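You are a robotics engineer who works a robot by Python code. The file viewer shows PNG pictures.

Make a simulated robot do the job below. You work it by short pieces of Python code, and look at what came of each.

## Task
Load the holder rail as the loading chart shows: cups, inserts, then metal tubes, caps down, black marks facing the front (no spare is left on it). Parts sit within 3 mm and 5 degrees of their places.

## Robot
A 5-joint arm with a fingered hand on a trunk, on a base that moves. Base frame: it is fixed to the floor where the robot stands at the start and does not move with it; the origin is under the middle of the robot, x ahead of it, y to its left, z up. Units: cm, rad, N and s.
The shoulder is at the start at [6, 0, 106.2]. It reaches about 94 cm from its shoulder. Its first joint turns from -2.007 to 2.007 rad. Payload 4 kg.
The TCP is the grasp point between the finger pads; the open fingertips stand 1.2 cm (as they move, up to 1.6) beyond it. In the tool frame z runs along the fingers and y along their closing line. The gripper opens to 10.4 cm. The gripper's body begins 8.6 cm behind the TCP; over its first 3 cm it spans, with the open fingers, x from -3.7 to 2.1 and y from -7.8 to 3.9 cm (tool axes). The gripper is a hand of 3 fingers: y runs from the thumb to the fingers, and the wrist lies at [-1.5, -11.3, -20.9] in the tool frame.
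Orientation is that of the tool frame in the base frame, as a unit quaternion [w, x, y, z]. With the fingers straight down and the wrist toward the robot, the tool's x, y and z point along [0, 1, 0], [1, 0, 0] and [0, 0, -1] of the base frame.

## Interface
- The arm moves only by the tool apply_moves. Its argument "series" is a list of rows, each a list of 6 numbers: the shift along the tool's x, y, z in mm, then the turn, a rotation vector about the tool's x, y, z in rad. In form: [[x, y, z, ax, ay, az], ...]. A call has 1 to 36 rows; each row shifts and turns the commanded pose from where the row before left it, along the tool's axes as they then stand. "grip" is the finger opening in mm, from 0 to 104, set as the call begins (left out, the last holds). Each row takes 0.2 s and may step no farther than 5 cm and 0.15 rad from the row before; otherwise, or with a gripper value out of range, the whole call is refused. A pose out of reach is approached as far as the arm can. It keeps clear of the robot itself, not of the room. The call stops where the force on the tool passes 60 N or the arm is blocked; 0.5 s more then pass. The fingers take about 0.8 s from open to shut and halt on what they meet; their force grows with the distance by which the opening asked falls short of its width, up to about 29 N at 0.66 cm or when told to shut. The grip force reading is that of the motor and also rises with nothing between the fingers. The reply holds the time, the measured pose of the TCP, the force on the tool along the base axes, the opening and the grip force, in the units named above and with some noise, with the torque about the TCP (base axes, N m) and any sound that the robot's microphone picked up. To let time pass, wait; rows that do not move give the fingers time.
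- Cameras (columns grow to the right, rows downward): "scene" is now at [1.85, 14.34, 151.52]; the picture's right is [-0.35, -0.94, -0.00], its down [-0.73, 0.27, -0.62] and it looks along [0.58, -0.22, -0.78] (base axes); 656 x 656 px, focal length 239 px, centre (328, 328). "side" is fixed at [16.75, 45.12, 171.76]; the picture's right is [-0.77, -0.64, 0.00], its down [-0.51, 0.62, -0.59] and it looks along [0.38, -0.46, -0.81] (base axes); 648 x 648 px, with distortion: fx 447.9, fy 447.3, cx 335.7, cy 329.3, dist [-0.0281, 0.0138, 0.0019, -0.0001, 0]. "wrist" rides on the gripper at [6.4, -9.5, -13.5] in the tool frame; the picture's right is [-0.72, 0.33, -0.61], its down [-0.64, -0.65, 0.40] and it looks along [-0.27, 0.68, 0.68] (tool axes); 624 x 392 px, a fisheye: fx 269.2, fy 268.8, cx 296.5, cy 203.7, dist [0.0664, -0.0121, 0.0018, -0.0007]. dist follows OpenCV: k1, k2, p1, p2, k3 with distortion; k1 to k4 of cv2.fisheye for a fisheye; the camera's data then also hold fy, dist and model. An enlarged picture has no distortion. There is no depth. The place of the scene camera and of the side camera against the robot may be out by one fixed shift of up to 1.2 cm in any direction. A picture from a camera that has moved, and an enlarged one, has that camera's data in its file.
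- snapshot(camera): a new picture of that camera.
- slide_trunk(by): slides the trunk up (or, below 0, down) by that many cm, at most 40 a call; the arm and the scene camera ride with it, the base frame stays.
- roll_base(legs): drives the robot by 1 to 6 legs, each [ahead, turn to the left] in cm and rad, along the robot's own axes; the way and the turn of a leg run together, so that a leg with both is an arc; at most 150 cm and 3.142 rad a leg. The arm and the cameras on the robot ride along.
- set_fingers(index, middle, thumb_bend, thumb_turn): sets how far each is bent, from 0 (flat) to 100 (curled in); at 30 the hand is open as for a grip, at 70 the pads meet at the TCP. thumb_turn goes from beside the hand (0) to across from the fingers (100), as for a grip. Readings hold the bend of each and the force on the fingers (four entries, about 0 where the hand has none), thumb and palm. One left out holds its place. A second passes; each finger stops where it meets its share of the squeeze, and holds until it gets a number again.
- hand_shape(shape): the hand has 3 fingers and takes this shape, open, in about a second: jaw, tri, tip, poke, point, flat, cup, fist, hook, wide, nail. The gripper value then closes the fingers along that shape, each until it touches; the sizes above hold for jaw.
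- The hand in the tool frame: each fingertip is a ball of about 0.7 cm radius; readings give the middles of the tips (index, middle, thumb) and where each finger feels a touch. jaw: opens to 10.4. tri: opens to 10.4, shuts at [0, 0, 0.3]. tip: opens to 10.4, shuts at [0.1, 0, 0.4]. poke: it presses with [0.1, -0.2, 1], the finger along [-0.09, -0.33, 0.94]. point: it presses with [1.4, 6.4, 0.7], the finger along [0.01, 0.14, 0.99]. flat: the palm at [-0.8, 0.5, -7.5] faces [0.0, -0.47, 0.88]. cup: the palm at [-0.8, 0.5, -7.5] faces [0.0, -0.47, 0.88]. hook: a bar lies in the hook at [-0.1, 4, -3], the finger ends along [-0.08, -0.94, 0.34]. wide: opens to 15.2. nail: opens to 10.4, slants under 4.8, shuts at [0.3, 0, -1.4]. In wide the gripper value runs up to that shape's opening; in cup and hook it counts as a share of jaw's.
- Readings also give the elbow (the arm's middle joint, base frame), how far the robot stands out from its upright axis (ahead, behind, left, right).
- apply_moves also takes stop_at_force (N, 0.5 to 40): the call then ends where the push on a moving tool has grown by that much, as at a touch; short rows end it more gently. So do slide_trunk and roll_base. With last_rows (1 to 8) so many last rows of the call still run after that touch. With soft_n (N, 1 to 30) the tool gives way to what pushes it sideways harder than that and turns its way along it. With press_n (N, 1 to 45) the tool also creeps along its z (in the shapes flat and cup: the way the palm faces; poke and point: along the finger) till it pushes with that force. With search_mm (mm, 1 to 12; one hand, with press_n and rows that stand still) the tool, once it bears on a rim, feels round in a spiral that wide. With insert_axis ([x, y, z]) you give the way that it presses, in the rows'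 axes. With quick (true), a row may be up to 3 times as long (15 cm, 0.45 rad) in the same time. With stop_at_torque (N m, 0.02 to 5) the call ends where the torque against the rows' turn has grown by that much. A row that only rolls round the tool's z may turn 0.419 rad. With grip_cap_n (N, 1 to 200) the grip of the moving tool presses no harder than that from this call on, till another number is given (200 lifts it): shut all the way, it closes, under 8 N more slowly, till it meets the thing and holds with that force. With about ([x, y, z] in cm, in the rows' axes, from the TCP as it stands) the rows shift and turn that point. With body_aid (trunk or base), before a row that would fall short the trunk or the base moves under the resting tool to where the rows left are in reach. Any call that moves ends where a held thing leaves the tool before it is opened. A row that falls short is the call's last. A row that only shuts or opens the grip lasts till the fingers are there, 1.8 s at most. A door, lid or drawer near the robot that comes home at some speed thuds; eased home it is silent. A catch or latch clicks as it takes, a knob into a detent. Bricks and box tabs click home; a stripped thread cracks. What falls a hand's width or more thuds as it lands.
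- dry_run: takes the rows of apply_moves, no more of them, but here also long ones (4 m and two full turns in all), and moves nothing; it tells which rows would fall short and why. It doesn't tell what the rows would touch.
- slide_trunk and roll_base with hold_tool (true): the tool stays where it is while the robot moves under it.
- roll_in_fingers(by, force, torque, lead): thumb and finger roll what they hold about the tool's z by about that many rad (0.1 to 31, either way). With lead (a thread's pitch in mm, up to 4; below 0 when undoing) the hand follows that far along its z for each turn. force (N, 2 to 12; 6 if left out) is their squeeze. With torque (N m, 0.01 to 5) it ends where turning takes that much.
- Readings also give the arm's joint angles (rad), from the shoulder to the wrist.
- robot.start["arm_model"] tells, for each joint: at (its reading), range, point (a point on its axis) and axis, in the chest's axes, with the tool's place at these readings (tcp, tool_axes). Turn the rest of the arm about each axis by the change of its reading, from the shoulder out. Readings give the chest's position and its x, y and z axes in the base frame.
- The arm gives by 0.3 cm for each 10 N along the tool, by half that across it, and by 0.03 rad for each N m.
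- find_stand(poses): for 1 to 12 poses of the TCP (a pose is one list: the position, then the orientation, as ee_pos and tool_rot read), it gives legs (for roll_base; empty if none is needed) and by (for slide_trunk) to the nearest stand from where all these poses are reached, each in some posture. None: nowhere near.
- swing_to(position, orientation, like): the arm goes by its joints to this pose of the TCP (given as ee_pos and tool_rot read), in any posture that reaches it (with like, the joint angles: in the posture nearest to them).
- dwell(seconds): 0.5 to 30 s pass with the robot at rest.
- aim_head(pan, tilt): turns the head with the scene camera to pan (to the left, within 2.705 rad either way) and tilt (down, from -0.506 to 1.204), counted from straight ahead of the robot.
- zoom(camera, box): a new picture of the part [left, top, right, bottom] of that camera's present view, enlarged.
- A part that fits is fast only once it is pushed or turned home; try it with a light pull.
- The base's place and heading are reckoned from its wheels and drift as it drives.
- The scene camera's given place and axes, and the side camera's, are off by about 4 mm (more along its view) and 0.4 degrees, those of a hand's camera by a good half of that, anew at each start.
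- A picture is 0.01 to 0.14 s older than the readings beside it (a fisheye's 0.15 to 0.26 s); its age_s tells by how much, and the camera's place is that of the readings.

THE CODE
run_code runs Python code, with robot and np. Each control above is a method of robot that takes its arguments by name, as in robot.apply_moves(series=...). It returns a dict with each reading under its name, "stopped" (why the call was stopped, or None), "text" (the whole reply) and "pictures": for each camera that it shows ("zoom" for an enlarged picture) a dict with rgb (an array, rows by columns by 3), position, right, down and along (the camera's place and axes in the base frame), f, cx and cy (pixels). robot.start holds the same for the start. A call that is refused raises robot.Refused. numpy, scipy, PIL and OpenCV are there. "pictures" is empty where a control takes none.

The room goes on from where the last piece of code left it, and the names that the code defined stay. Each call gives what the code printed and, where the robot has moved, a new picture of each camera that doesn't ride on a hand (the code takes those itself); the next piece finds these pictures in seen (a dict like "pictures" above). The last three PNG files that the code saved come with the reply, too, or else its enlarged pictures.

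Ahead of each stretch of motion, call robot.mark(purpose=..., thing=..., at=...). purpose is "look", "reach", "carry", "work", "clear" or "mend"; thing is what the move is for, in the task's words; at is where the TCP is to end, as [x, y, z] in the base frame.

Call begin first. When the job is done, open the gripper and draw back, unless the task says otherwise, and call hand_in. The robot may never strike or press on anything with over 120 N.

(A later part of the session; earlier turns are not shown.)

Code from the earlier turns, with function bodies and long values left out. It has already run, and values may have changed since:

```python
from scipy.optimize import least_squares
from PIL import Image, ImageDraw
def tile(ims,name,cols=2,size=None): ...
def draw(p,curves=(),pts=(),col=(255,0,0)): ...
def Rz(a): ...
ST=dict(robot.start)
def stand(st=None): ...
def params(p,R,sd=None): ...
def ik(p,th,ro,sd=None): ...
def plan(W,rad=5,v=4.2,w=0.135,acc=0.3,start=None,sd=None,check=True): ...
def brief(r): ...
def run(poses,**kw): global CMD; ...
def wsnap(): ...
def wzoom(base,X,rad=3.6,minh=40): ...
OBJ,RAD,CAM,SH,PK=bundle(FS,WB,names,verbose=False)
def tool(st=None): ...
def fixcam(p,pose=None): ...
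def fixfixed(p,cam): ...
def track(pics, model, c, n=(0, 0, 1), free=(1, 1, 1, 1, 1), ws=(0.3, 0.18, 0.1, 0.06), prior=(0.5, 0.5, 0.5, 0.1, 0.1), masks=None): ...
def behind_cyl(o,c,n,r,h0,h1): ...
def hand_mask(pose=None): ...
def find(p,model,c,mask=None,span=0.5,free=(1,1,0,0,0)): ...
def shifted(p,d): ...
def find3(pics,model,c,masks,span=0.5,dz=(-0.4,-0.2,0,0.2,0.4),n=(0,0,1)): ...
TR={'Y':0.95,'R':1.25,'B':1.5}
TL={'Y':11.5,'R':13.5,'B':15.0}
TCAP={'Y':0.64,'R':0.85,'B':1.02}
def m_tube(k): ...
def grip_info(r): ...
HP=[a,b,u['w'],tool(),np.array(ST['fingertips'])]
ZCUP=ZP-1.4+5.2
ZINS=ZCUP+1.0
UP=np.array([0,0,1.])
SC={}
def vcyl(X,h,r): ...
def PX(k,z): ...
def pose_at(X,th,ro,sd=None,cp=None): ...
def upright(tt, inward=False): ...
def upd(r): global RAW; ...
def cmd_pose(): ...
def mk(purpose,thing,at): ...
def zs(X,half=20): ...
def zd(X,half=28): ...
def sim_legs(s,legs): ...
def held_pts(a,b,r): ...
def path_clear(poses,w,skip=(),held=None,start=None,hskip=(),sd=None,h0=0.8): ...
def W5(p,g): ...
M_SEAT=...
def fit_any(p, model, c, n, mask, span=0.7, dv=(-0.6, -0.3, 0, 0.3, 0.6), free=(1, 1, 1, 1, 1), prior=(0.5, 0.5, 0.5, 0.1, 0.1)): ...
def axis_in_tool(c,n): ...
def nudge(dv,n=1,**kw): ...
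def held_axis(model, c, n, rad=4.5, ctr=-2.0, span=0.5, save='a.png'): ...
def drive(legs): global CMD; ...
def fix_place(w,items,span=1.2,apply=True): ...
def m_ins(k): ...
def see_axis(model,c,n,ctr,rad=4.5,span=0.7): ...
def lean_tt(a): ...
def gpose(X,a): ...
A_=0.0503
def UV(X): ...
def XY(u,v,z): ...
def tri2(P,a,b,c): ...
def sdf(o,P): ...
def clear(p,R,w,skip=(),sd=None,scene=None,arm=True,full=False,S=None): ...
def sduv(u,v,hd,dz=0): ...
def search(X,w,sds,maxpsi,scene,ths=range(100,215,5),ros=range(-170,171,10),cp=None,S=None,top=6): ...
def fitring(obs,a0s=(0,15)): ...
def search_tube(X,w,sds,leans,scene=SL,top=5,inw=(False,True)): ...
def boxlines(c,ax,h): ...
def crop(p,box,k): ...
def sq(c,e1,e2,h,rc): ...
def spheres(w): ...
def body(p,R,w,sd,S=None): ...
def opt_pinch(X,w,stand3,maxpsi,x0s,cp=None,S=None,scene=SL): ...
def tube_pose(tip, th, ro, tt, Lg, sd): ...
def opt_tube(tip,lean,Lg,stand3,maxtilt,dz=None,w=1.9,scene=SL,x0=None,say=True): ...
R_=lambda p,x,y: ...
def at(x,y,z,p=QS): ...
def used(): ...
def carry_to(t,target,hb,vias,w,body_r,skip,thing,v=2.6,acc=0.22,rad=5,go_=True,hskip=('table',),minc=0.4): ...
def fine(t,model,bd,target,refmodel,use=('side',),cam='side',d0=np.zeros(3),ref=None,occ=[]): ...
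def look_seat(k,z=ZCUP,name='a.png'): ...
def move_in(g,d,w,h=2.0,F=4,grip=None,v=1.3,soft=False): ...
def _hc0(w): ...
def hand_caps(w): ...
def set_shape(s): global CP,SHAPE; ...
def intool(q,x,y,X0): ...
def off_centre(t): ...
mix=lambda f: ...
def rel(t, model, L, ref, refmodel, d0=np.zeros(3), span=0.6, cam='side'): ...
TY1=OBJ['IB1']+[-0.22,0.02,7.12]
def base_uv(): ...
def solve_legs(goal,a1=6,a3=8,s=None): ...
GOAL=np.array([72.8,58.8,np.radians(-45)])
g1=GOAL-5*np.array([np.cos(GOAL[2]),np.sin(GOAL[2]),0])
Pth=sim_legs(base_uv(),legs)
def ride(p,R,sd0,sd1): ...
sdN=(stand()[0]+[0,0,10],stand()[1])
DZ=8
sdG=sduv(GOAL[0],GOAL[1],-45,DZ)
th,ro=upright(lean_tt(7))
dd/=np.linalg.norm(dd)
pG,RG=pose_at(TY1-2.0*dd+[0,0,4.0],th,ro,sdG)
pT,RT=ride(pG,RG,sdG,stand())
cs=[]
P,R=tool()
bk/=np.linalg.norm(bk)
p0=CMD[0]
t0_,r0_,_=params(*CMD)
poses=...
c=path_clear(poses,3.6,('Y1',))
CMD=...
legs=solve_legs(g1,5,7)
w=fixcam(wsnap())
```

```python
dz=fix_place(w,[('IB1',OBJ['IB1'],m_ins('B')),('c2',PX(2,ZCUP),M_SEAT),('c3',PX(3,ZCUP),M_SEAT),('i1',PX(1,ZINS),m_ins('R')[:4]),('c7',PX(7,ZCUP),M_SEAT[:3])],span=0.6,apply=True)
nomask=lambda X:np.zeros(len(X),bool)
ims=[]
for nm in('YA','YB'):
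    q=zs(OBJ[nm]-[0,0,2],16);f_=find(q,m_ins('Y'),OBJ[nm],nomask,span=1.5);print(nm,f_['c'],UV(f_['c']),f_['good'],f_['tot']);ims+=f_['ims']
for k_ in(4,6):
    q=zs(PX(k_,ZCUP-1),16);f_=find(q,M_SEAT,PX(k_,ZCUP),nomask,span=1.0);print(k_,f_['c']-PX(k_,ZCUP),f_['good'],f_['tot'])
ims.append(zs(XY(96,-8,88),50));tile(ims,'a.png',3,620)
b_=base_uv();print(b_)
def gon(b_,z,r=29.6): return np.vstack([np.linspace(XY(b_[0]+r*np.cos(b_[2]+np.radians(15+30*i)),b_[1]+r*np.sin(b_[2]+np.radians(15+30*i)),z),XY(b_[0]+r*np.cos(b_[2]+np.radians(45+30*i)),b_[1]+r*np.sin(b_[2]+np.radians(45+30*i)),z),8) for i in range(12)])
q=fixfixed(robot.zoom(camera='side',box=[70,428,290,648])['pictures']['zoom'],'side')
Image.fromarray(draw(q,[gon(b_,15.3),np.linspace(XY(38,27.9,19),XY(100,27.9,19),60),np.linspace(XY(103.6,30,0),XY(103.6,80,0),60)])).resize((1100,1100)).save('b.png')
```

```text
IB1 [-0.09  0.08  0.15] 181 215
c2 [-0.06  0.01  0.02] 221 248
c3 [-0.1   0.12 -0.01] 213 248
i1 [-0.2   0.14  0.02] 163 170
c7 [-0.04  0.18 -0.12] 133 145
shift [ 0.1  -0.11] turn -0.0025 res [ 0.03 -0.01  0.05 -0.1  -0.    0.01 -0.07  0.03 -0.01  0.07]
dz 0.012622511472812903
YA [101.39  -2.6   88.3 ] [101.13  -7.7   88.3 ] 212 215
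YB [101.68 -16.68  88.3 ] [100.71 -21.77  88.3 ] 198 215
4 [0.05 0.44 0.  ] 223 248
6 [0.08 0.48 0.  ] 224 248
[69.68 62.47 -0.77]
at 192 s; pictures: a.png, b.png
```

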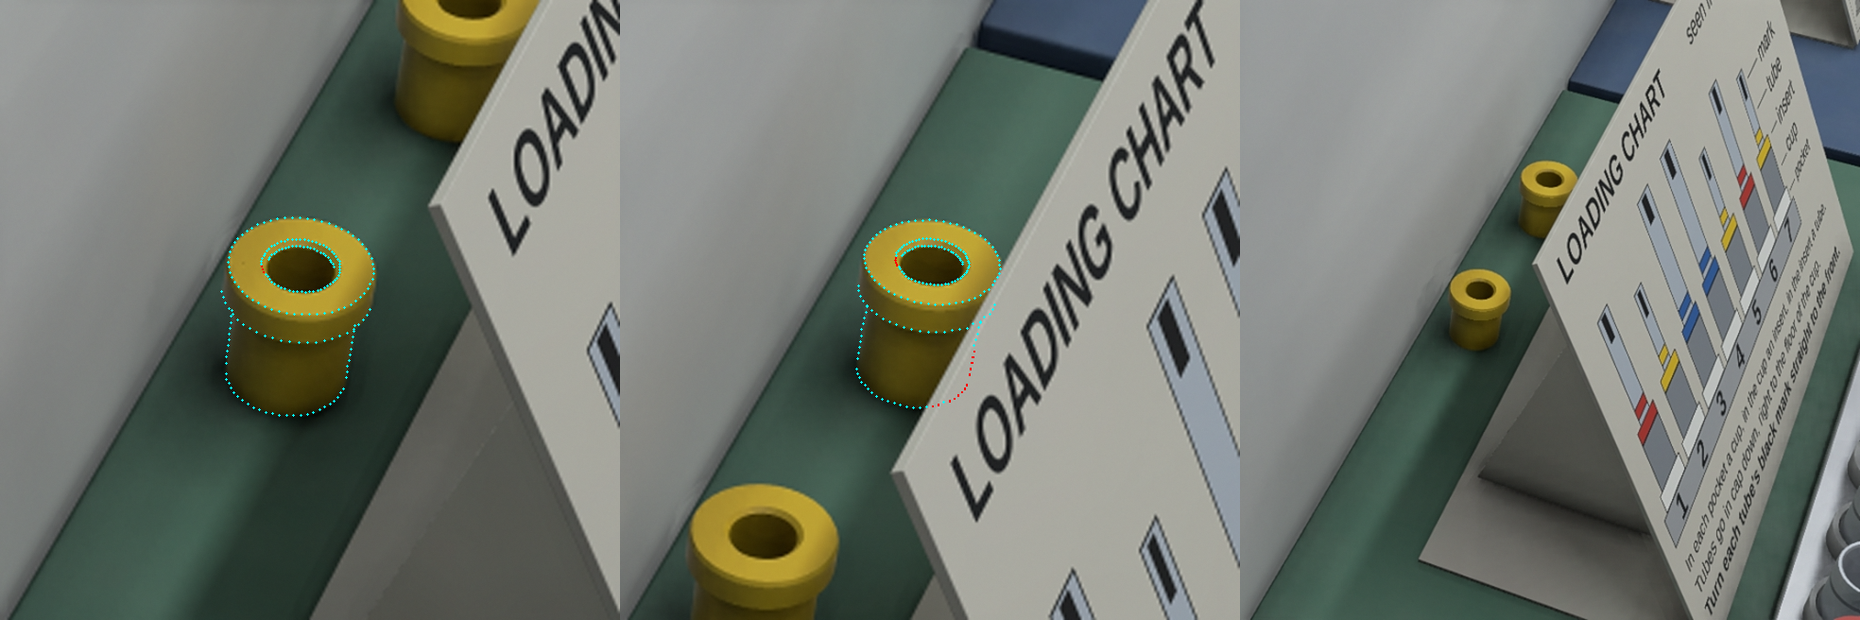

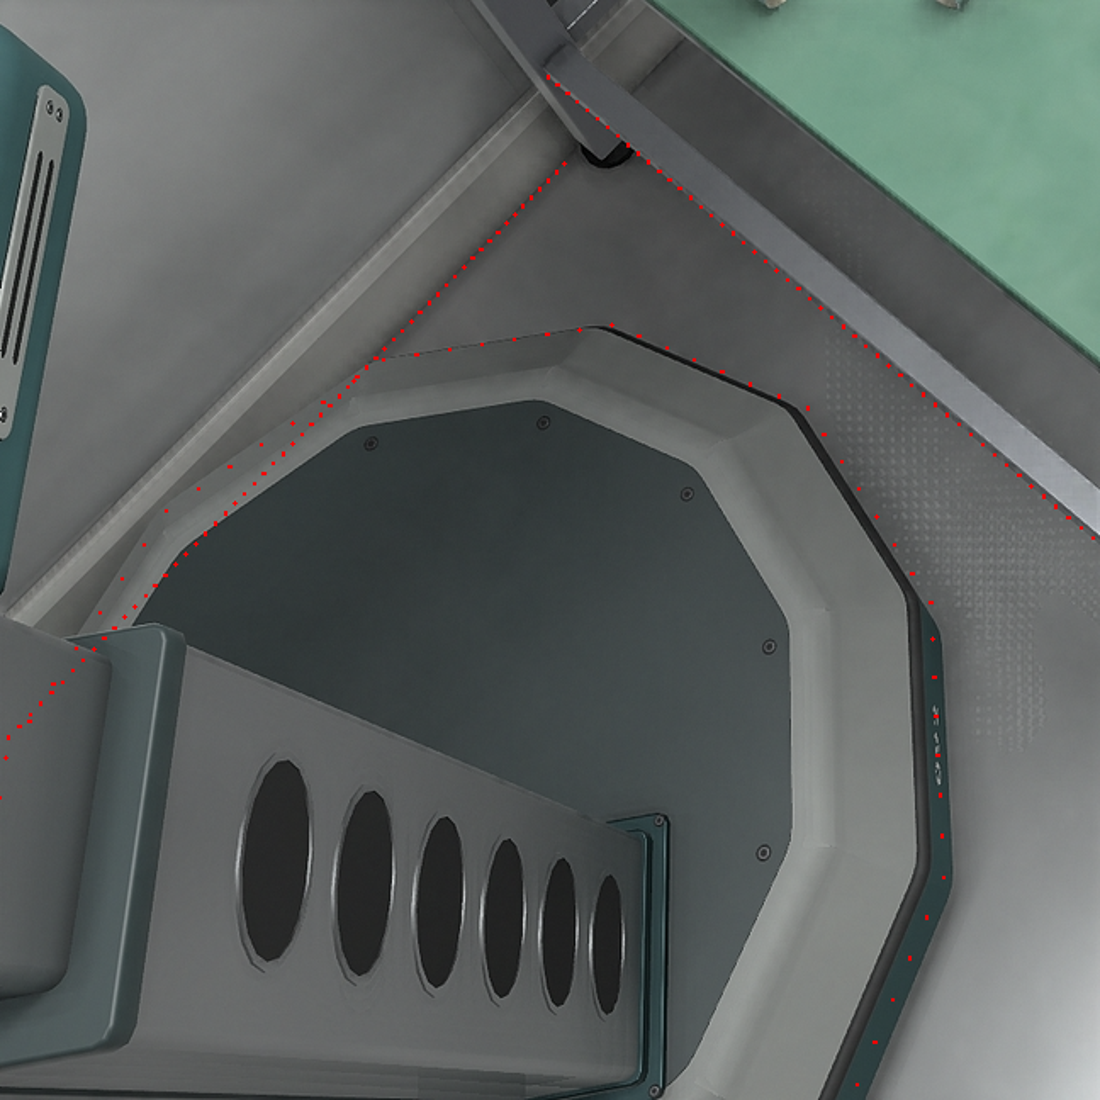

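```python
OBJ['YA']=np.array([101.33,-3.05,88.3]);OBJ['YB']=np.array([101.6,-17.13,88.3])
for k_ in('YA','YB'): SC[k_]=vcyl(OBJ[k_],4.4,2.2)
e_=sim_legs(b_,[(5.0,-0.13)])[-1];print(e_);sd=sduv(e_[0],e_[1],np.degrees(e_[2]),8);p,R=ride(*tool(),stand(),sd);print(p,clear(p,R,3.6,sd=sd))
r=drive([(5.0,-0.13)]);print(base_uv())
if not r['stopped']:
    r=upd(robot.hand_shape(shape='jaw'));set_shape('jaw');brief(r)
    w=fixcam(wsnap())
    dz=fix_place(w,[('IB1',OBJ['IB1'],m_ins('B')),('c2',PX(2,ZCUP),M_SEAT),('c3',PX(3,ZCUP),M_SEAT),('i1',PX(1,ZINS),m_ins('R')[:4]),('c7',PX(7,ZCUP),M_SEAT[:3])],span=1.2,apply=True);print(base_uv())
```

```text
[73.02 58.75 -0.9 ]
[56.42 18.43 99.84] (5.2, 'Y1', (0.1, 2.5, 0.4))
t 193.4 stop None p [57.75, 19.55, 99.83] F [-0.5, 0.9, -0.5] T [-0.02, 0.02, 0.02] w 3.61 gf 0.1
chest [ 69.8  62.6 114.2] -0.854
[72.88 59.04 -0.9 ]
t 194.3 stop None p [57.75, 19.53, 99.82] F [-0.4, 0.0, 0.2] T [-0.01, -0.01, 0.01] w 9.94 gf 0.1
IB1 [-0.19  0.28  0.35] 178 215
c2 [-0.2   0.18  0.24] 220 248
c3 [-0.23  0.24  0.14] 218 248
i1 [-0.3   0.31  0.24] 161 170
c7 [-0.29  0.37  0.1 ] 125 145
shift [ 0.24 -0.28] turn 0.0012 res [ 0.04 -0.    0.04 -0.09  0.01 -0.04 -0.07  0.04 -0.02  0.1 ]
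dz 0.21189958283683552
[73.06 58.73 -0.9 ]
at 194 s; pictures: scene, side, a.png
```

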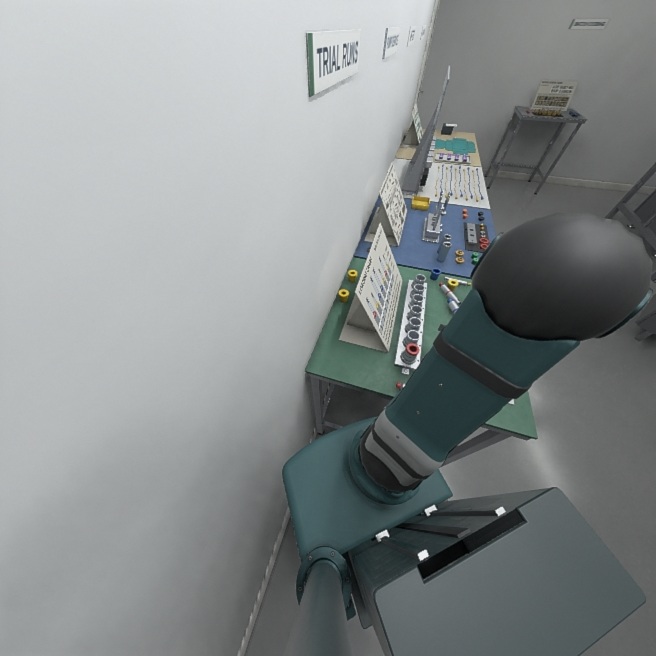

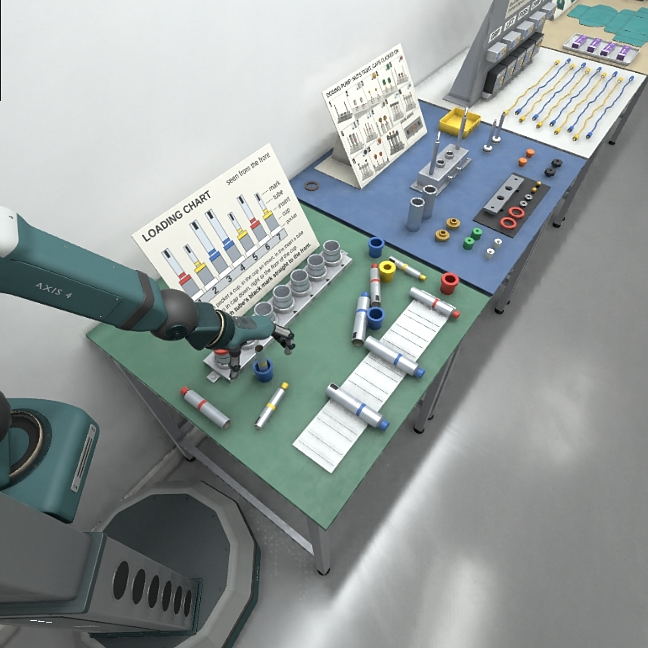

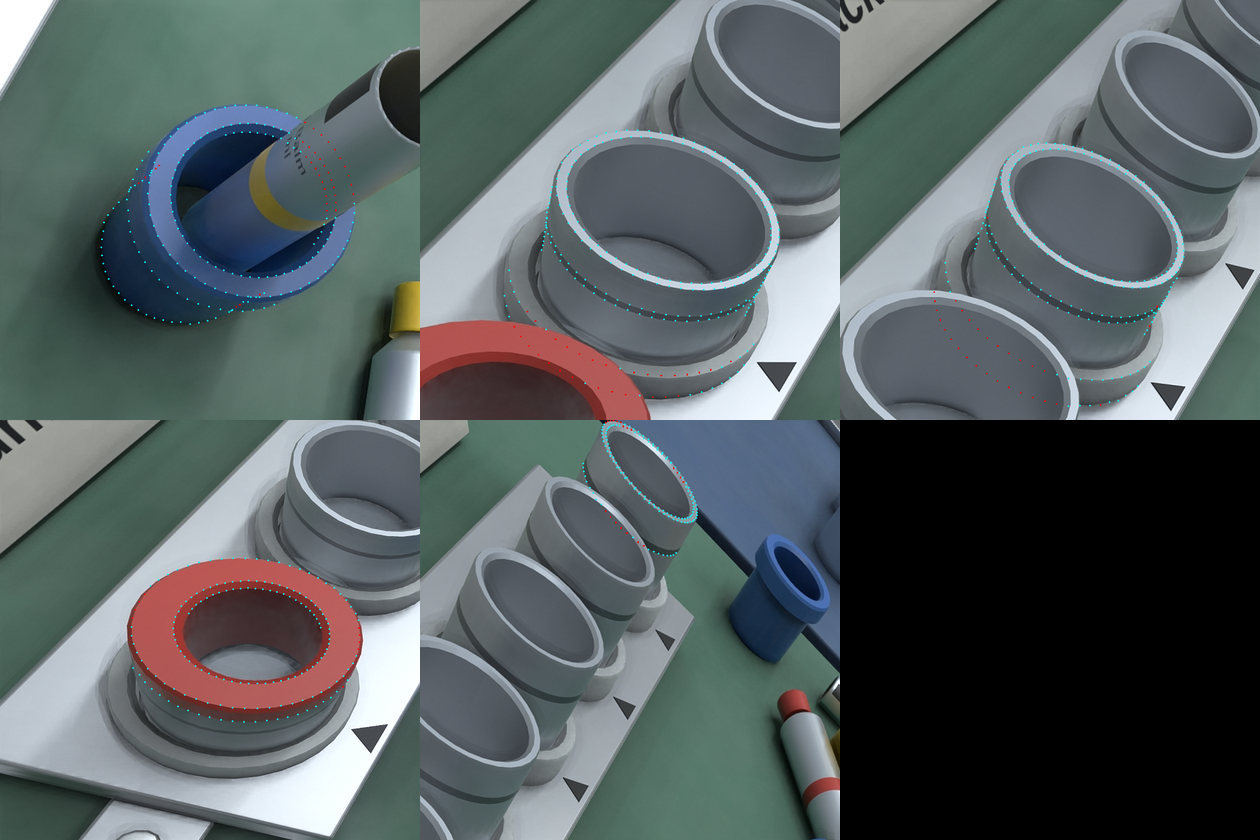

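```python
b_=base_uv();st3=(b_[0],b_[1],np.degrees(b_[2]));DZ=stand()[0][2]-106.17
for lean in(4,7,10):
    print(lean,[(v_,)+(lambda r:r and (r[0][:2].tolist(),r[1],r[2][0][0]))(opt_tube(XY(u_,v_,86.1),lean,10.7,st3,4,dz=DZ,say=False)) for u_,v_ in((100.6,-22.2),(100.3,-15),(101.05,-8.15),(100.2,-2),(100,4))])
def m_top(k): return m_tube(k)+[('circ',TR[k],0,'far',0)]
u=see_axis(m_top('Y'),TY1+[0,0,0.2],UP,-3.0,rad=5.5)
LEAN=7;g=gpose(u['c']-[0,0,0.8],LEAN);poses=plan([W5(g['p']+[0,0,2.6],g)],v=2.0,acc=0.4);c=path_clear(poses,3.6)
if c>0.8:
    run(poses,grip=34);u=see_axis(m_top('Y'),u['c'],UP,-3.0,rad=5.0)
```

```text
4 [(-22.2, [139.3, -5.3], 3.6, 0.37), (-15, [141.7, -6.4], 1.2, 0.64), (-8.15, [141.5, -3.9], 2.1, 0.58), (-2, [146.1, -3.5], 3.8, 0.93), (4, [146.4, -4.3], 3.8, 0.81)]
7 [(-22.2, [139.4, -9.4], 3.3, 0.57), (-15, [142.7, -8.4], 1.9, 0.8), (-8.15, [142.9, -5.0], 4.0, 0.71), (-2, [145.1, -6.9], 3.8, 0.84), (4, [145.0, -8.1], 3.3, 0.68)]
10 [(-22.2, [141.1, -10.7], 3.6, 0.72), (-15, [143.2, -10.4], 3.9, 0.84), (-8.15, [140.7, -10.2], 4.0, 0.33), (-2, [143.6, -10.7], 3.9, 0.7), (4, [144.3, -11.4], 3.9, 0.59)]
seen [60.88 14.78 95.1 ] [-0.01 -0.03  1.  ] 189 200 off map [-0.13 -0.36 -0.51]
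5 rows; clearance [('Y1', (1.23, (0.0, -2.5, 0.3), '6/6')), ('cup1', (7.39, (0.0, -2.5, 0.3), '6/6')), ('IB1', (7.82, (0.6, 2.5, 0.4), '6/6')), ('cup2', (8.36, (0.6, 2.5, 0.4), '6/6'))]
t 195.8 stop None p [62.21, 16.22, 97.35] F [0.7, 0.0, -0.8] T [-0.01, -0.01, -0.01] w 3.62 gf 0.9
seen [60.96 14.82 95.12] [-0.02 -0.02  1.  ] 184 200 off map [0.09 0.04 0.02]
at 196 s; pictures: scene, side, a.png
```

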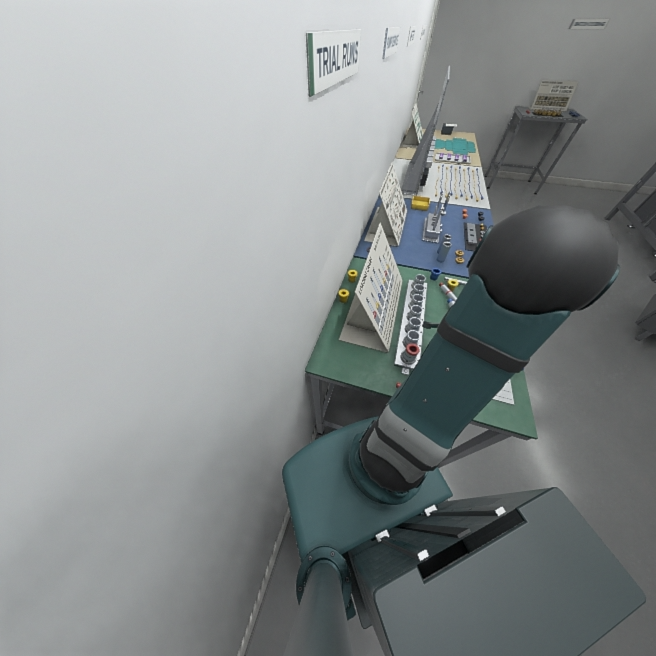

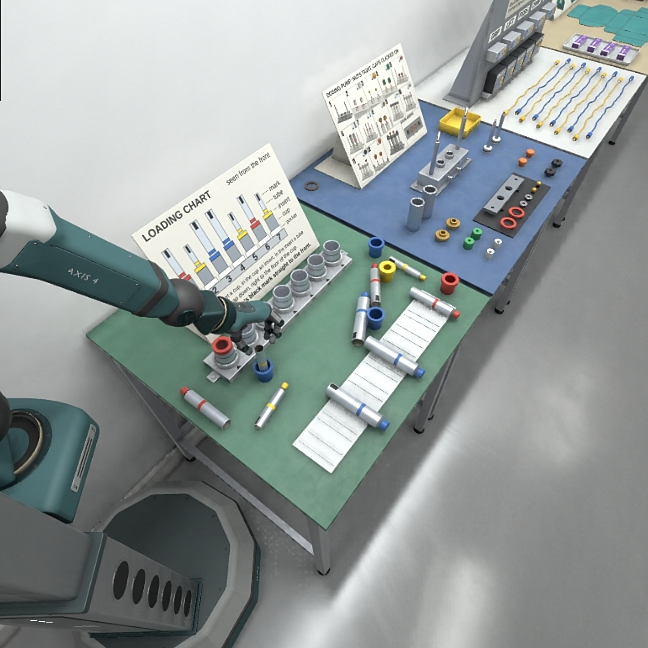

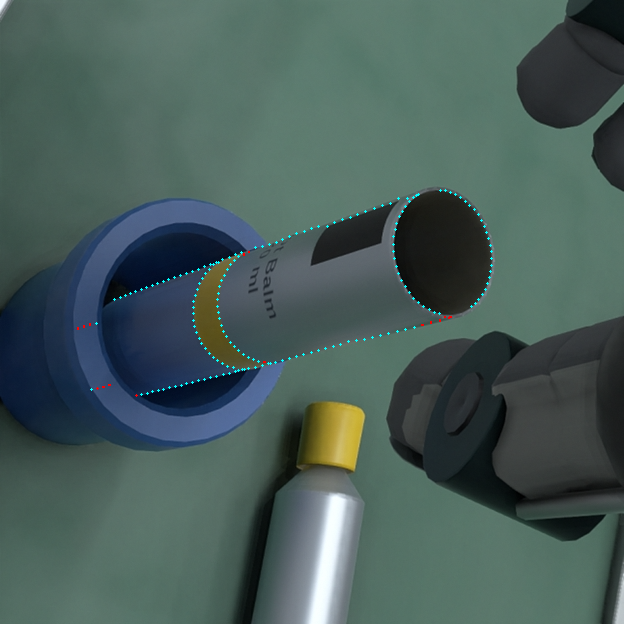

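```python
w=u['w'];v=find3([fixcam(wzoom(w,OBJ['IB1']-[0,0,1.2],4))],m_ins('B'),OBJ['IB1'],[hand_mask()],0.5);d_=v['c']-OBJ['IB1'];print('IB1 off',d_,v['good'])
ph=fixcam(wzoom(w,u['c']-[0,0,3],5.0));qs=zd(TY1-[0,0,3],30);P,R=tool()
vs=find(zd(OBJ['IB1']-[0,0,1],24),m_ins('B'),OBJ['IB1'],nomask,span=0.4);print('side IB1',vs['c']-OBJ['IB1'],vs['good'])
def mt(R_,L_,b0=6.0,b1=6.8): return [('sil',R_,-L_+4.6,-0.2),('circ',R_,0,'all',0),('circ',R_,-L_+b0,'near',0),('circ',R_,-L_+b1,'near',0)]
for R_t in(0.91,0.93,0.95):
    f_=track([shifted(ph,d_),shifted(qs,vs['c']-OBJ['IB1'])],mt(R_t,11.5),u['c']-d_+[0.05,0.1,0.2],UP,free=(1,1,1,0,0),masks=[lambda X:hand_mask()(X+d_),nomask],ws=(0.25,0.15,0.08,0.05))
    print(R_t,f_['c'],f_['good'],f_['tot'],f_.get('rms'))
    if R_t==0.93: tile(f_['ims'],'a.png',2,800)
```

```text
IB1 off [ 0.32 -0.01  0.39] 176
side IB1 [ 0.01 -0.01  0.  ] 179
0.91 [60.86 15.   95.04] 174 352 None
0.93 [60.92 15.08 95.12] 242 352 None
0.95 [60.85 15.02 94.99] 226 352 None
at 196 s; pictures: a.png
```

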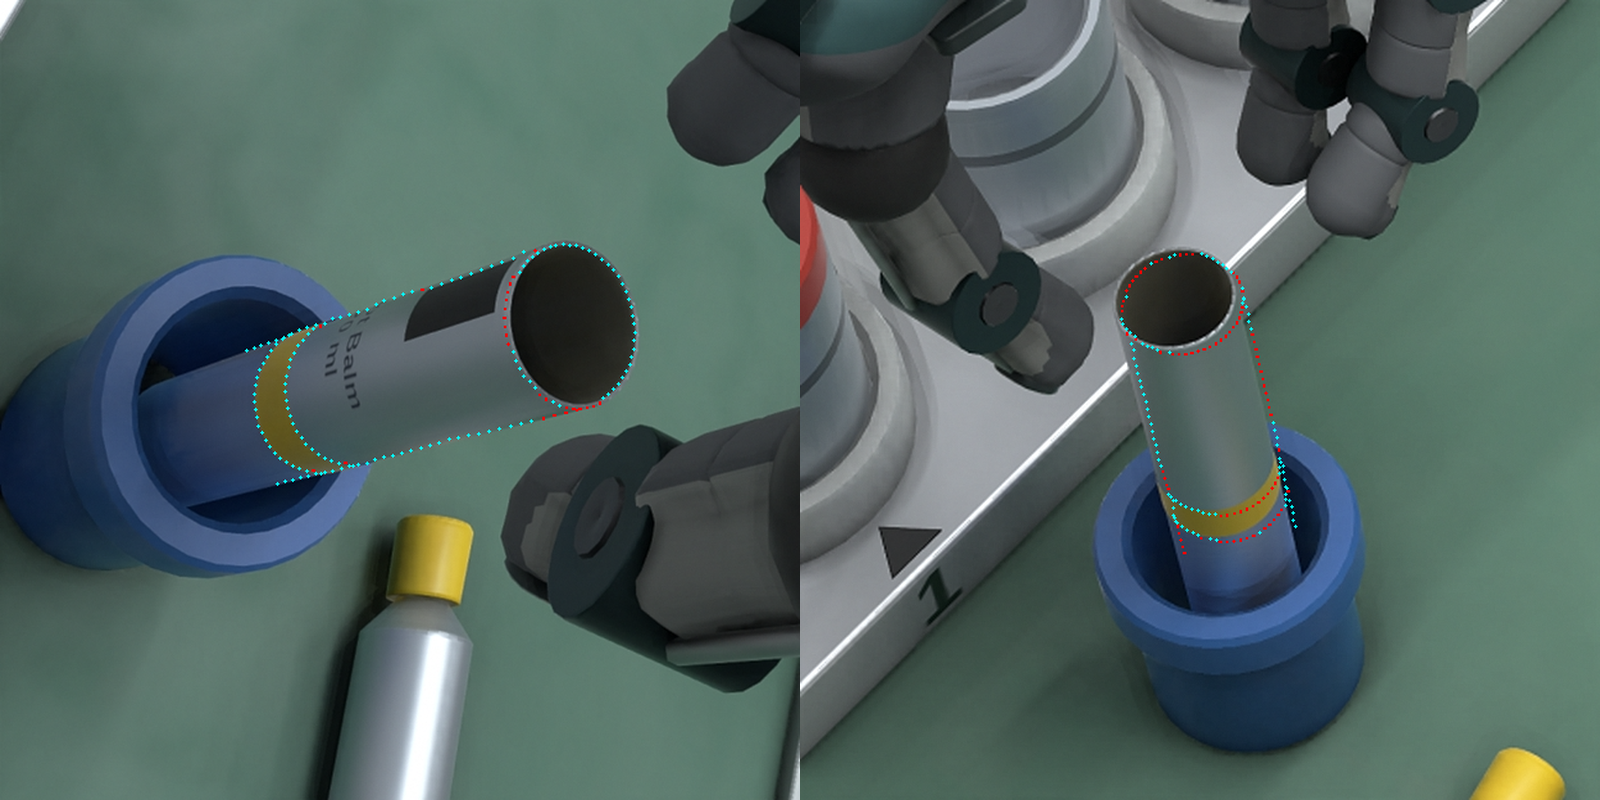

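```python
def mt(R_,L_=11.5,b0=6.0,b1=6.8): return [('sil',R_,-L_+4.8,-0.2),('circ',R_,0,'far',0),('circ',R_-0.05,0,'near',0),('circ',R_,-L_+b0,'near',0),('circ',R_,-L_+b1,'near',0)]
ims=[]
for R_t in(0.92,0.95,0.98):
    fs=find(qs,mt(R_t),TY1,nomask,span=0.4);fw=fit_any(ph,mt(R_t),u['c']+[0.1,0.1,0.3],UP,hand_mask(),span=0.5,dv=(-0.4,0,0.4),free=(1,1,1,0,0))
    print(R_t,'side',fs['c'],fs['good'],'wrist',fw['c'],fw['good'],fw['tot'],'diff',fw['c']-fs['c'])
    if R_t==0.95: ims+=fs['ims']+fw['ims'];FW=fw;FS_=fs
qi=fixcam(wzoom(w,OBJ['IB1']-[0,0,1.2],4));mk_=[hand_mask(),behind_cyl(qi['position'],FW['c'],UP,1.05,-11.5,0.1)]
vi=fit_any(qi,m_ins('B'),OBJ['IB1'],UP,lambda X:mk_[0](X)|mk_[1](X),span=0.5,dv=(-0.5,0,0.5),free=(1,1,1,0,0));print('IB1',vi['c']-OBJ['IB1'],vi['good']);ims+=vi['ims']
for k_ in(2,3):
    qi=fixcam(wzoom(w,PX(k_,ZCUP-1.2),4));vi=fit_any(qi,M_SEAT,PX(k_,ZCUP),UP,hand_mask(),span=0.5,dv=(-0.5,0,0.5),free=(1,1,1,0,0));print(k_,vi['c']-PX(k_,ZCUP),vi['good'])
tile(ims,'a.png',3,620)
```

```text
0.92 side [60.94 15.2  95.42] 157 wrist [61.33 15.15 95.67] 156 164 diff [ 0.39 -0.06  0.26]
0.95 side [60.97 15.18 95.42] 149 wrist [61.2  15.04 95.45] 150 164 diff [ 0.23 -0.15  0.04]
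0.98 side [61.   15.16 95.42] 139 wrist [61.07 14.92 95.2 ] 141 164 diff [ 0.06 -0.24 -0.21]
IB1 [ 0.31 -0.02  0.37] 163
2 [ 0.3  -0.11  0.21] 213
3 [0.26 0.01 0.18] 216
at 196 s; pictures: a.png
```

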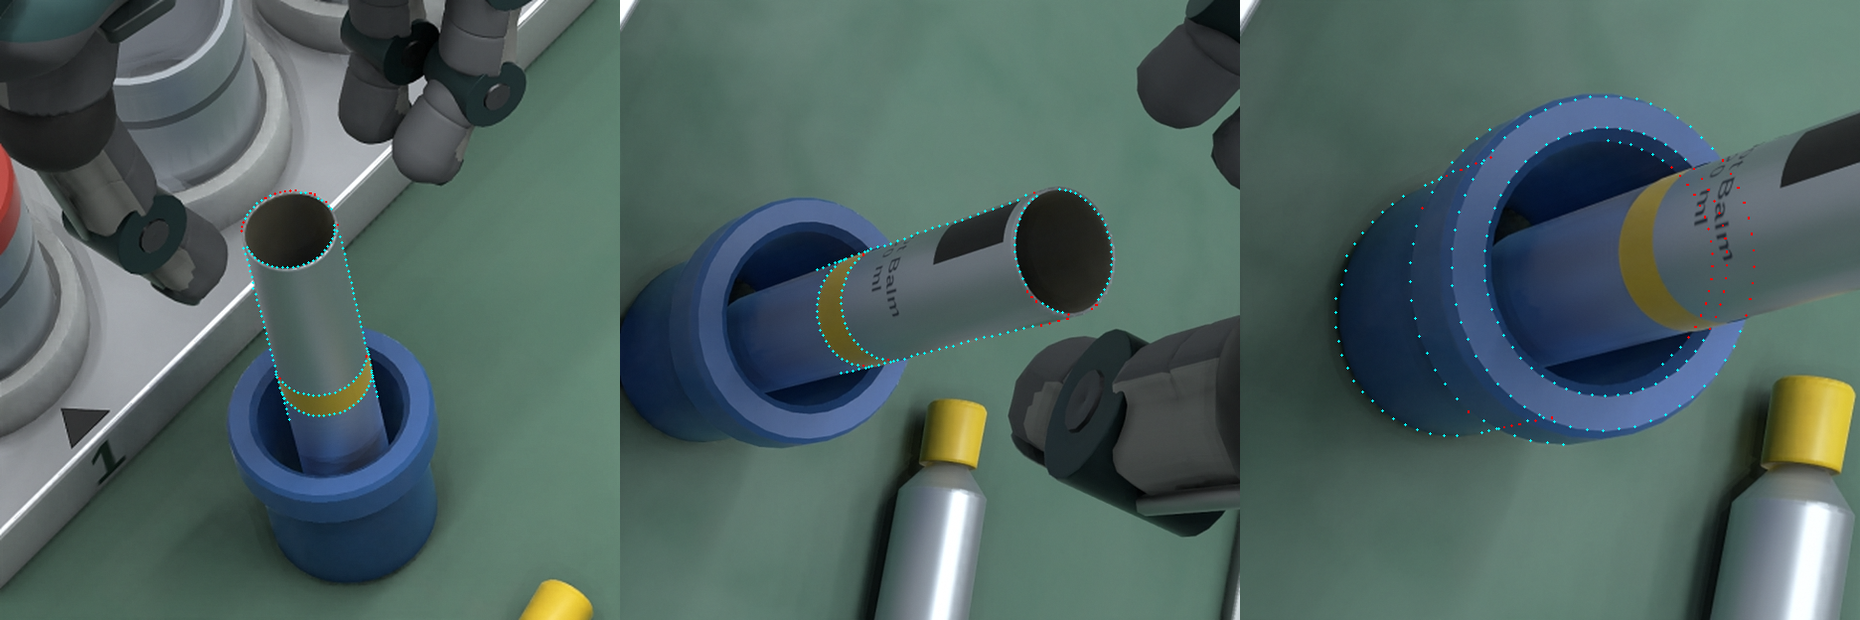

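```python
TR['Y']=0.928
def m_tube(k,top=False):
    R,L=TR[k],TL[k]
    m=[('sil',R,-L+2.1,-0.2),('circ',R-0.05,0,'near',0),('circ',R,-L+6.0,'near',0),('circ',R,-L+6.8,'near',0),('sil',TCAP[k]-0.015,-L+0.25,-L+1.0)]
    return m+[('circ',R,0,'far',0)] if top else m
top=np.array([61.28,15.11,95.6]);g=gpose(top-[0,0,0.8],7)
move_in(g,UP,3.4,h=1.6,F=2,v=1.0)
P,R=tool();w=fixcam(wsnap());ph=fixcam(wzoom(w,top-[0,0,3],5.0));f_=fit_any(ph,mt(0.928),top,UP,hand_mask(),span=0.5,dv=(-0.3,0,0.3),free=(1,1,1,0,0));print(f_['c'],f_['good'],axis_in_tool(f_['c'],UP));Image.fromarray(f_['ims'][0]).save('a.png')
```

```text
4 rows; clearance [('Y1', (0.73, (-1.1, 2.4, 0.4), '3/4')), ('IB1', (5.7, (0.6, 2.4, 0.4), '4/4')), ('cup1', (5.95, (0.0, -2.4, 0.3), '4/4')), ('cup2', (6.82, (0.6, 2.4, 0.4), '4/4'))]
t 197.2 stop None p [62.69, 16.46, 95.01] F [-0.4, 0.1, -1.1] T [-0.04, -0.01, -0.02] w 3.21 gf 0.1
[61.13 15.13 95.36] 125 (array([-0.31,  0.06,  0.39]), array([-0.12, -0.  , -0.99]), -0.5314213419332988)
at 197 s; pictures: scene, side, a.png
```

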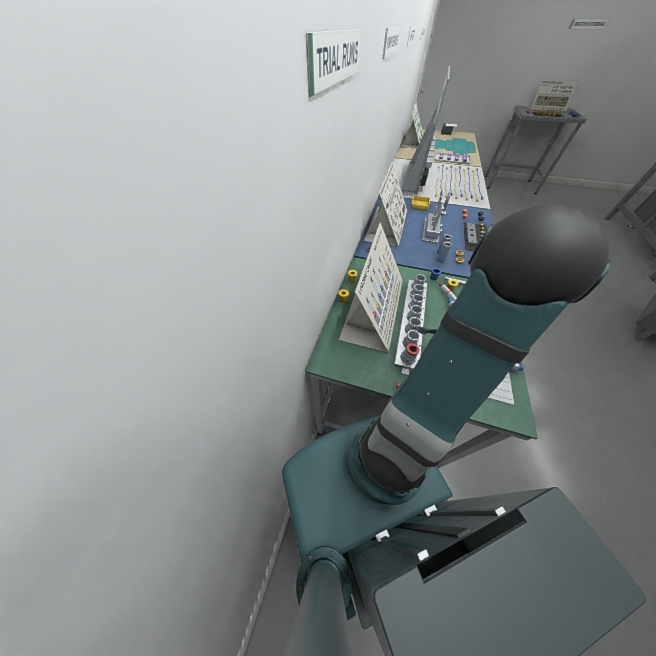

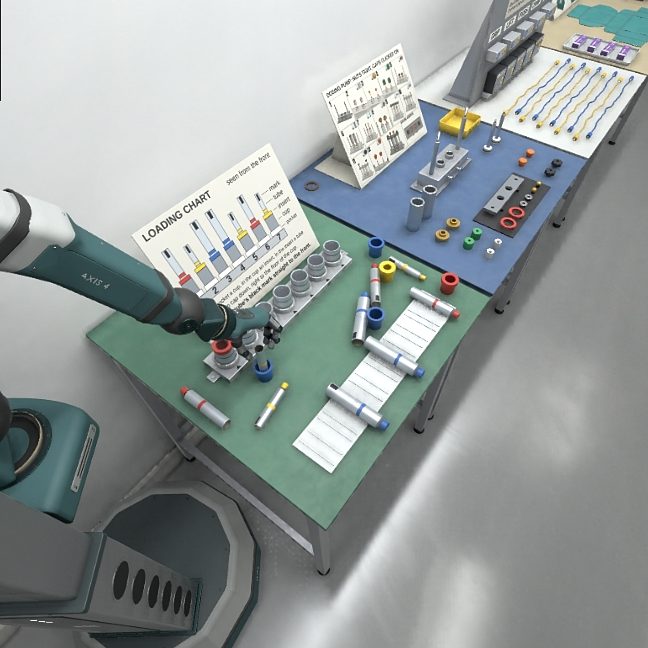

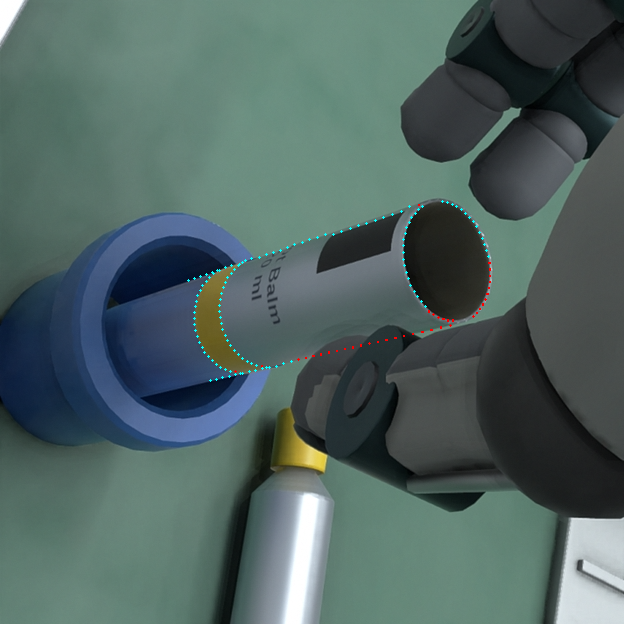

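```python
P,R=tool();r=nudge(-0.1*R[:,0]+[0,0,-0.3],1,grip=0,grip_cap_n=7);grip_info(r)
if r['finger forces'][4]<5.5: r=upd(robot.dwell(seconds=0.7));brief(r);grip_info(r)
P,R=tool();MT=mt(0.928)
t=held_axis(MT,R.T@(f_['c']-P),R.T@UP,rad=5,ctr=-3.0,span=0.4)
```

```text
t 197.8 stop None p [62.65, 16.36, 94.88] F [0.7, -0.6, 0.4] T [-0.02, 0.0, 0.03] w 2.16 gf 0.1
[[0.57, 1.81, 0.39], [-1.12, 1.8, 0.4], [0.05, -1.68, 0.31]] [0.0, 0.0, 0.1, 0.1, 0.1, 0.0] None
t 198.5 stop None p [62.65, 16.37, 94.87] F [0.2, 0.0, 0.0] T [0.0, 0.0, -0.02] w 1.39 gf 5.5
[[0.53, 1.31, 0.38], [-1.12, 1.32, 0.43], [0.04, -1.45, 0.23]] [3.2, 1.9, 0.1, 0.0, 4.9, 0.0] [[0.3, 0.87, 0.42], [-0.71, 0.92, 0.34], [-0.15, -0.82, 0.28]]
axis through [-0.16 -0.03  0.37] dir [-0.12  0.01 -0.99] h -1.27 world [ 0.   -0.01  1.  ] 119 164
at 198 s; pictures: scene, side, a.png
```

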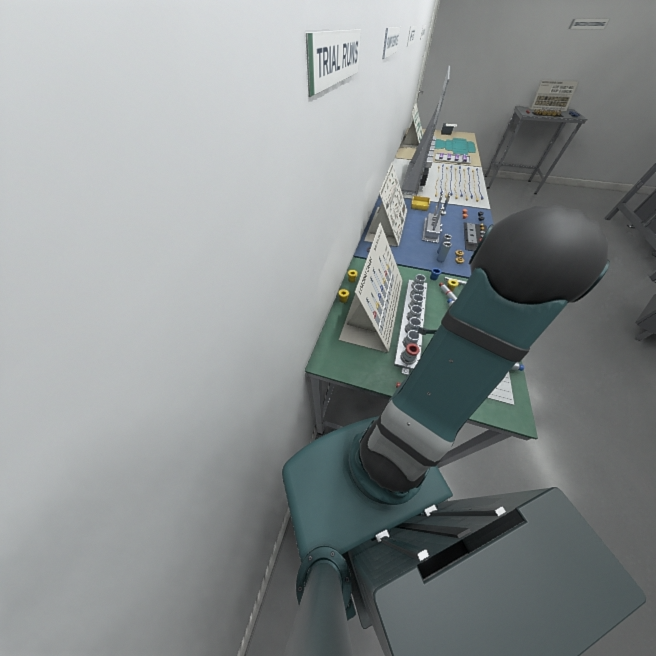

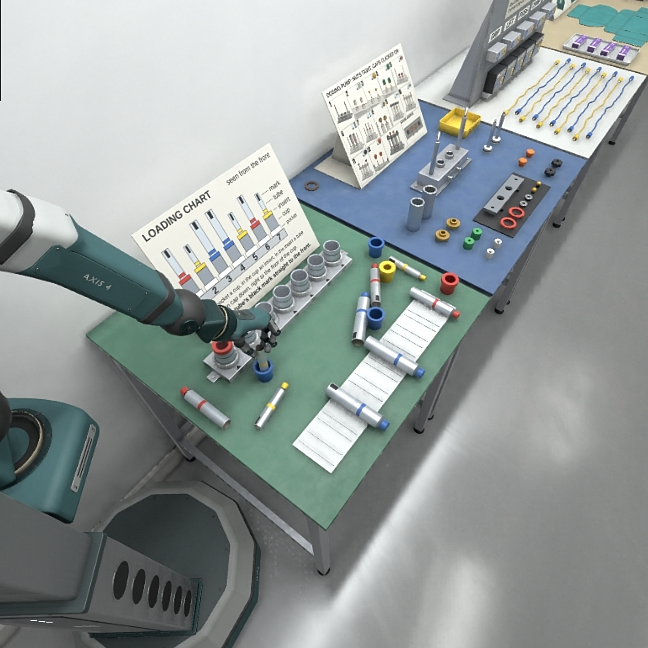

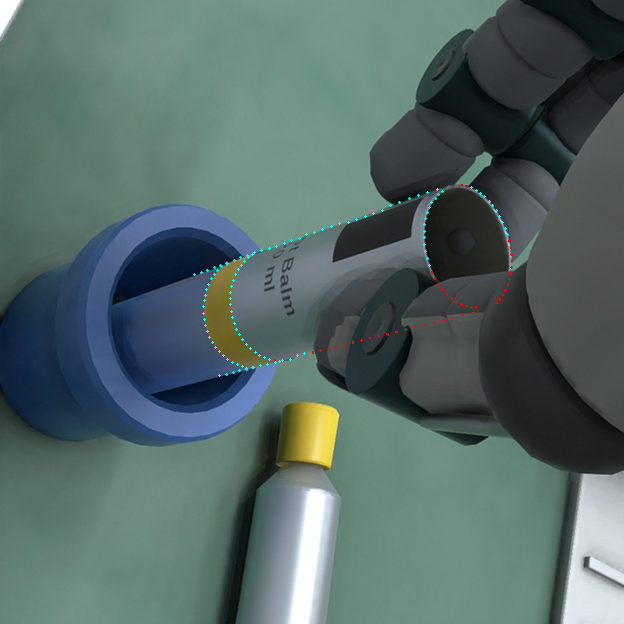

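```python
for Lg,zt in((10.23,86.1),(10.23,86.4),(10.75,86.1),(10.75,86.4)):
    print(Lg,zt,[(v_,)+(lambda r:r and (r[0][:2].tolist(),r[1],r[2][0][0]))(opt_tube(XY(u_,v_,zt),7,Lg,st3,5,dz=DZ,say=False,w=1.4)) for u_,v_ in((100.6,-22.2),(100.3,-15),(101.05,-8.15),(100.2,-2),(100,4))])
```

```text
10.23 86.1 [(-22.2, [140.1, -9.5], 2.6, 0.47), (-15, [143.6, -8.6], 2.1, 0.66), (-8.15, [143.6, -5.1], 4.0, 0.57), (-2, [146.5, -6.7], 4.9, 0.7), (4, [146.6, -7.4], 4.8, 0.61)]
10.23 86.4 [(-22.2, [139.8, -9.2], 3.0, 0.52), (-15, [143.1, -8.4], 2.0, 0.75), (-8.15, [143.1, -5.0], 4.0, 0.65), (-2, [146.2, -6.1], 4.9, 0.85), (4, [146.4, -7.0], 4.8, 0.74)]
10.75 86.1 [(-22.2, [139.4, -9.3], 3.3, 0.58), (-15, [142.6, -8.4], 1.9, 0.82), (-8.15, [142.8, -5.0], 4.0, 0.73), (-2, [146.0, -6.1], 4.8, 0.91), (4, [146.4, -6.9], 4.8, 0.78)]
10.75 86.4 [(-22.2, [139.3, -8.4], 3.7, 0.63), (-15, [142.0, -8.2], 2.1, 0.92), (-8.15, [142.2, -4.8], 4.1, 0.83), (-2, [145.9, -5.7], 4.9, 0.99), (4, [146.4, -6.5], 4.9, 0.86)]
at 198 s; pictures: none, as the robot has not moved
```

```python
del SC['Y1']
def tip_pose(t,tip,th,ro): return pose_at(tip,th,ro,cp=t['ct']-11.5*t['nt'])
def TW(t,u_,v_,z_,th,ro): return [*tip_pose(t,XY(u_,v_,z_),th,ro)[0],th,ro]
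th,ro=upright(-t['nt']);print(np.degrees([th,ro]));p0=CMD[0];t0_,r0_,_=params(*CMD)
W_=[[*(p0+[0,0,6.8]),t0_,r0_],TW(t,66,19.5,91.5,th,ro),TW(t,78,21.5,91,th,ro),TW(t,95,21.5,91,th,ro),TW(t,99.0,13,91,th,ro+0.03),TW(t,99.3,5,91,th,ro+0.03)]
poses=plan(W_,rad=4,v=2.6,acc=0.22)
HP=lambda t:held_pts(t['ct'],t['ct']-11.5*t['nt'],0.95)
c=path_clear(poses,1.4,held=HP(t),hskip=('IB1',))
if c>1.0:
    mk('carry','yellow tube (as a stick)',poses[-1][0]);r=run(poses);grip_info(r)
    MTY=m_tube('Y',True);t=held_axis(MTY,t['ct'],t['nt'],rad=6.5,ctr=-5.0,span=0.4);tile([t['w']],'b.png',1,1248)
```

```text
[141.77 -11.01]
Traceback (most recent call last):
  File "code150", line 6, in <module>
    poses=plan(W_,rad=4,v=2.6,acc=0.22)
  File "code11", line 35, in plan
    if not inrange(q,0.0): raise Exception('out of range %s %s'%(x,q))
                           ^^^^^^^^^^^^^^^^^^^^^^^^^^^^^^^^^^^^^^^^^^^
Exception: out of range [ 65.41  21.82 101.97   2.48  -0.19] [ 0.97 -0.09  0.    2.57  0.    0.   -0.19]
at 198 s; pictures: none, as the robot has not moved
```

```python
rd=np.radians
def UW_(u_,v_,z_,th,ro): return [*XY(u_,v_,z_),th,ro]
W_=[[*(p0+[0,0,8.5]),t0_,r0_],UW_(69,16.5,105.5,th+rd(4),ro),UW_(79,19.5,105.5,th+rd(8),ro),UW_(88,21.0,104.5,th+rd(8),ro),UW_(96.5,19.5,103,th+rd(3),ro+0.03),TW(t,99.0,12,91.5,th,ro+0.05),TW(t,99.3,5,91,th,ro+0.05)]
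poses=plan(W_,rad=4,v=2.6,acc=0.22);print(max(ik(p,*params(p,R)[:2])[3] for p,R in poses))
HP=lambda t:held_pts(t['ct'],t['ct']-11.5*t['nt'],0.95)
c=path_clear(poses,1.4,held=HP(t),hskip=('IB1',))
if c>1.0:
    mk('carry','yellow tube (as a stick)',poses[-1][0]);r=run(poses);grip_info(r)
    MTY=m_tube('Y',True);t=held_axis(MTY,t['ct'],t['nt'],rad=6.5,ctr=-5.0,span=0.4);tile([t['w']],'b.png',1,1248)
```

```text
2.5030331498608116
27 rows; clearance [('chart', (1.63, (-1.5, -3.2, -11.0), '61/67')), ('held-table', (1.65, '2/67')), ('wall', (1.66, (1.4, 3.1, -7.9), '67/67')), ('held-cup1', (2.46, '15/67')), ('held-rail', (3.77, '2/67')), ('held-Y2', (3.83, '2/67'))]
t 204.4 stop None p [100.01, 11.99, 101.64] F [0.4, 0.4, -0.1] T [-0.01, 0.02, -0.01] w 1.27 gf 5.8
[[0.63, 1.24, 0.31], [-1.13, 1.38, 0.41], [0.04, -1.45, 0.23]] [2.5, 3.4, 0.0, 0.1, 4.7, 0.1] [[0.21, 0.94, 0.41], [-0.82, 0.99, 0.41], [-0.13, -0.8, 0.27]]
axis through [-0.32  0.1   0.39] dir [-0.05  0.03 -1.  ] h -1.32 world [0.04 0.01 1.  ] 153 200
at 204 s; pictures: scene, side, a.png, b.png
```

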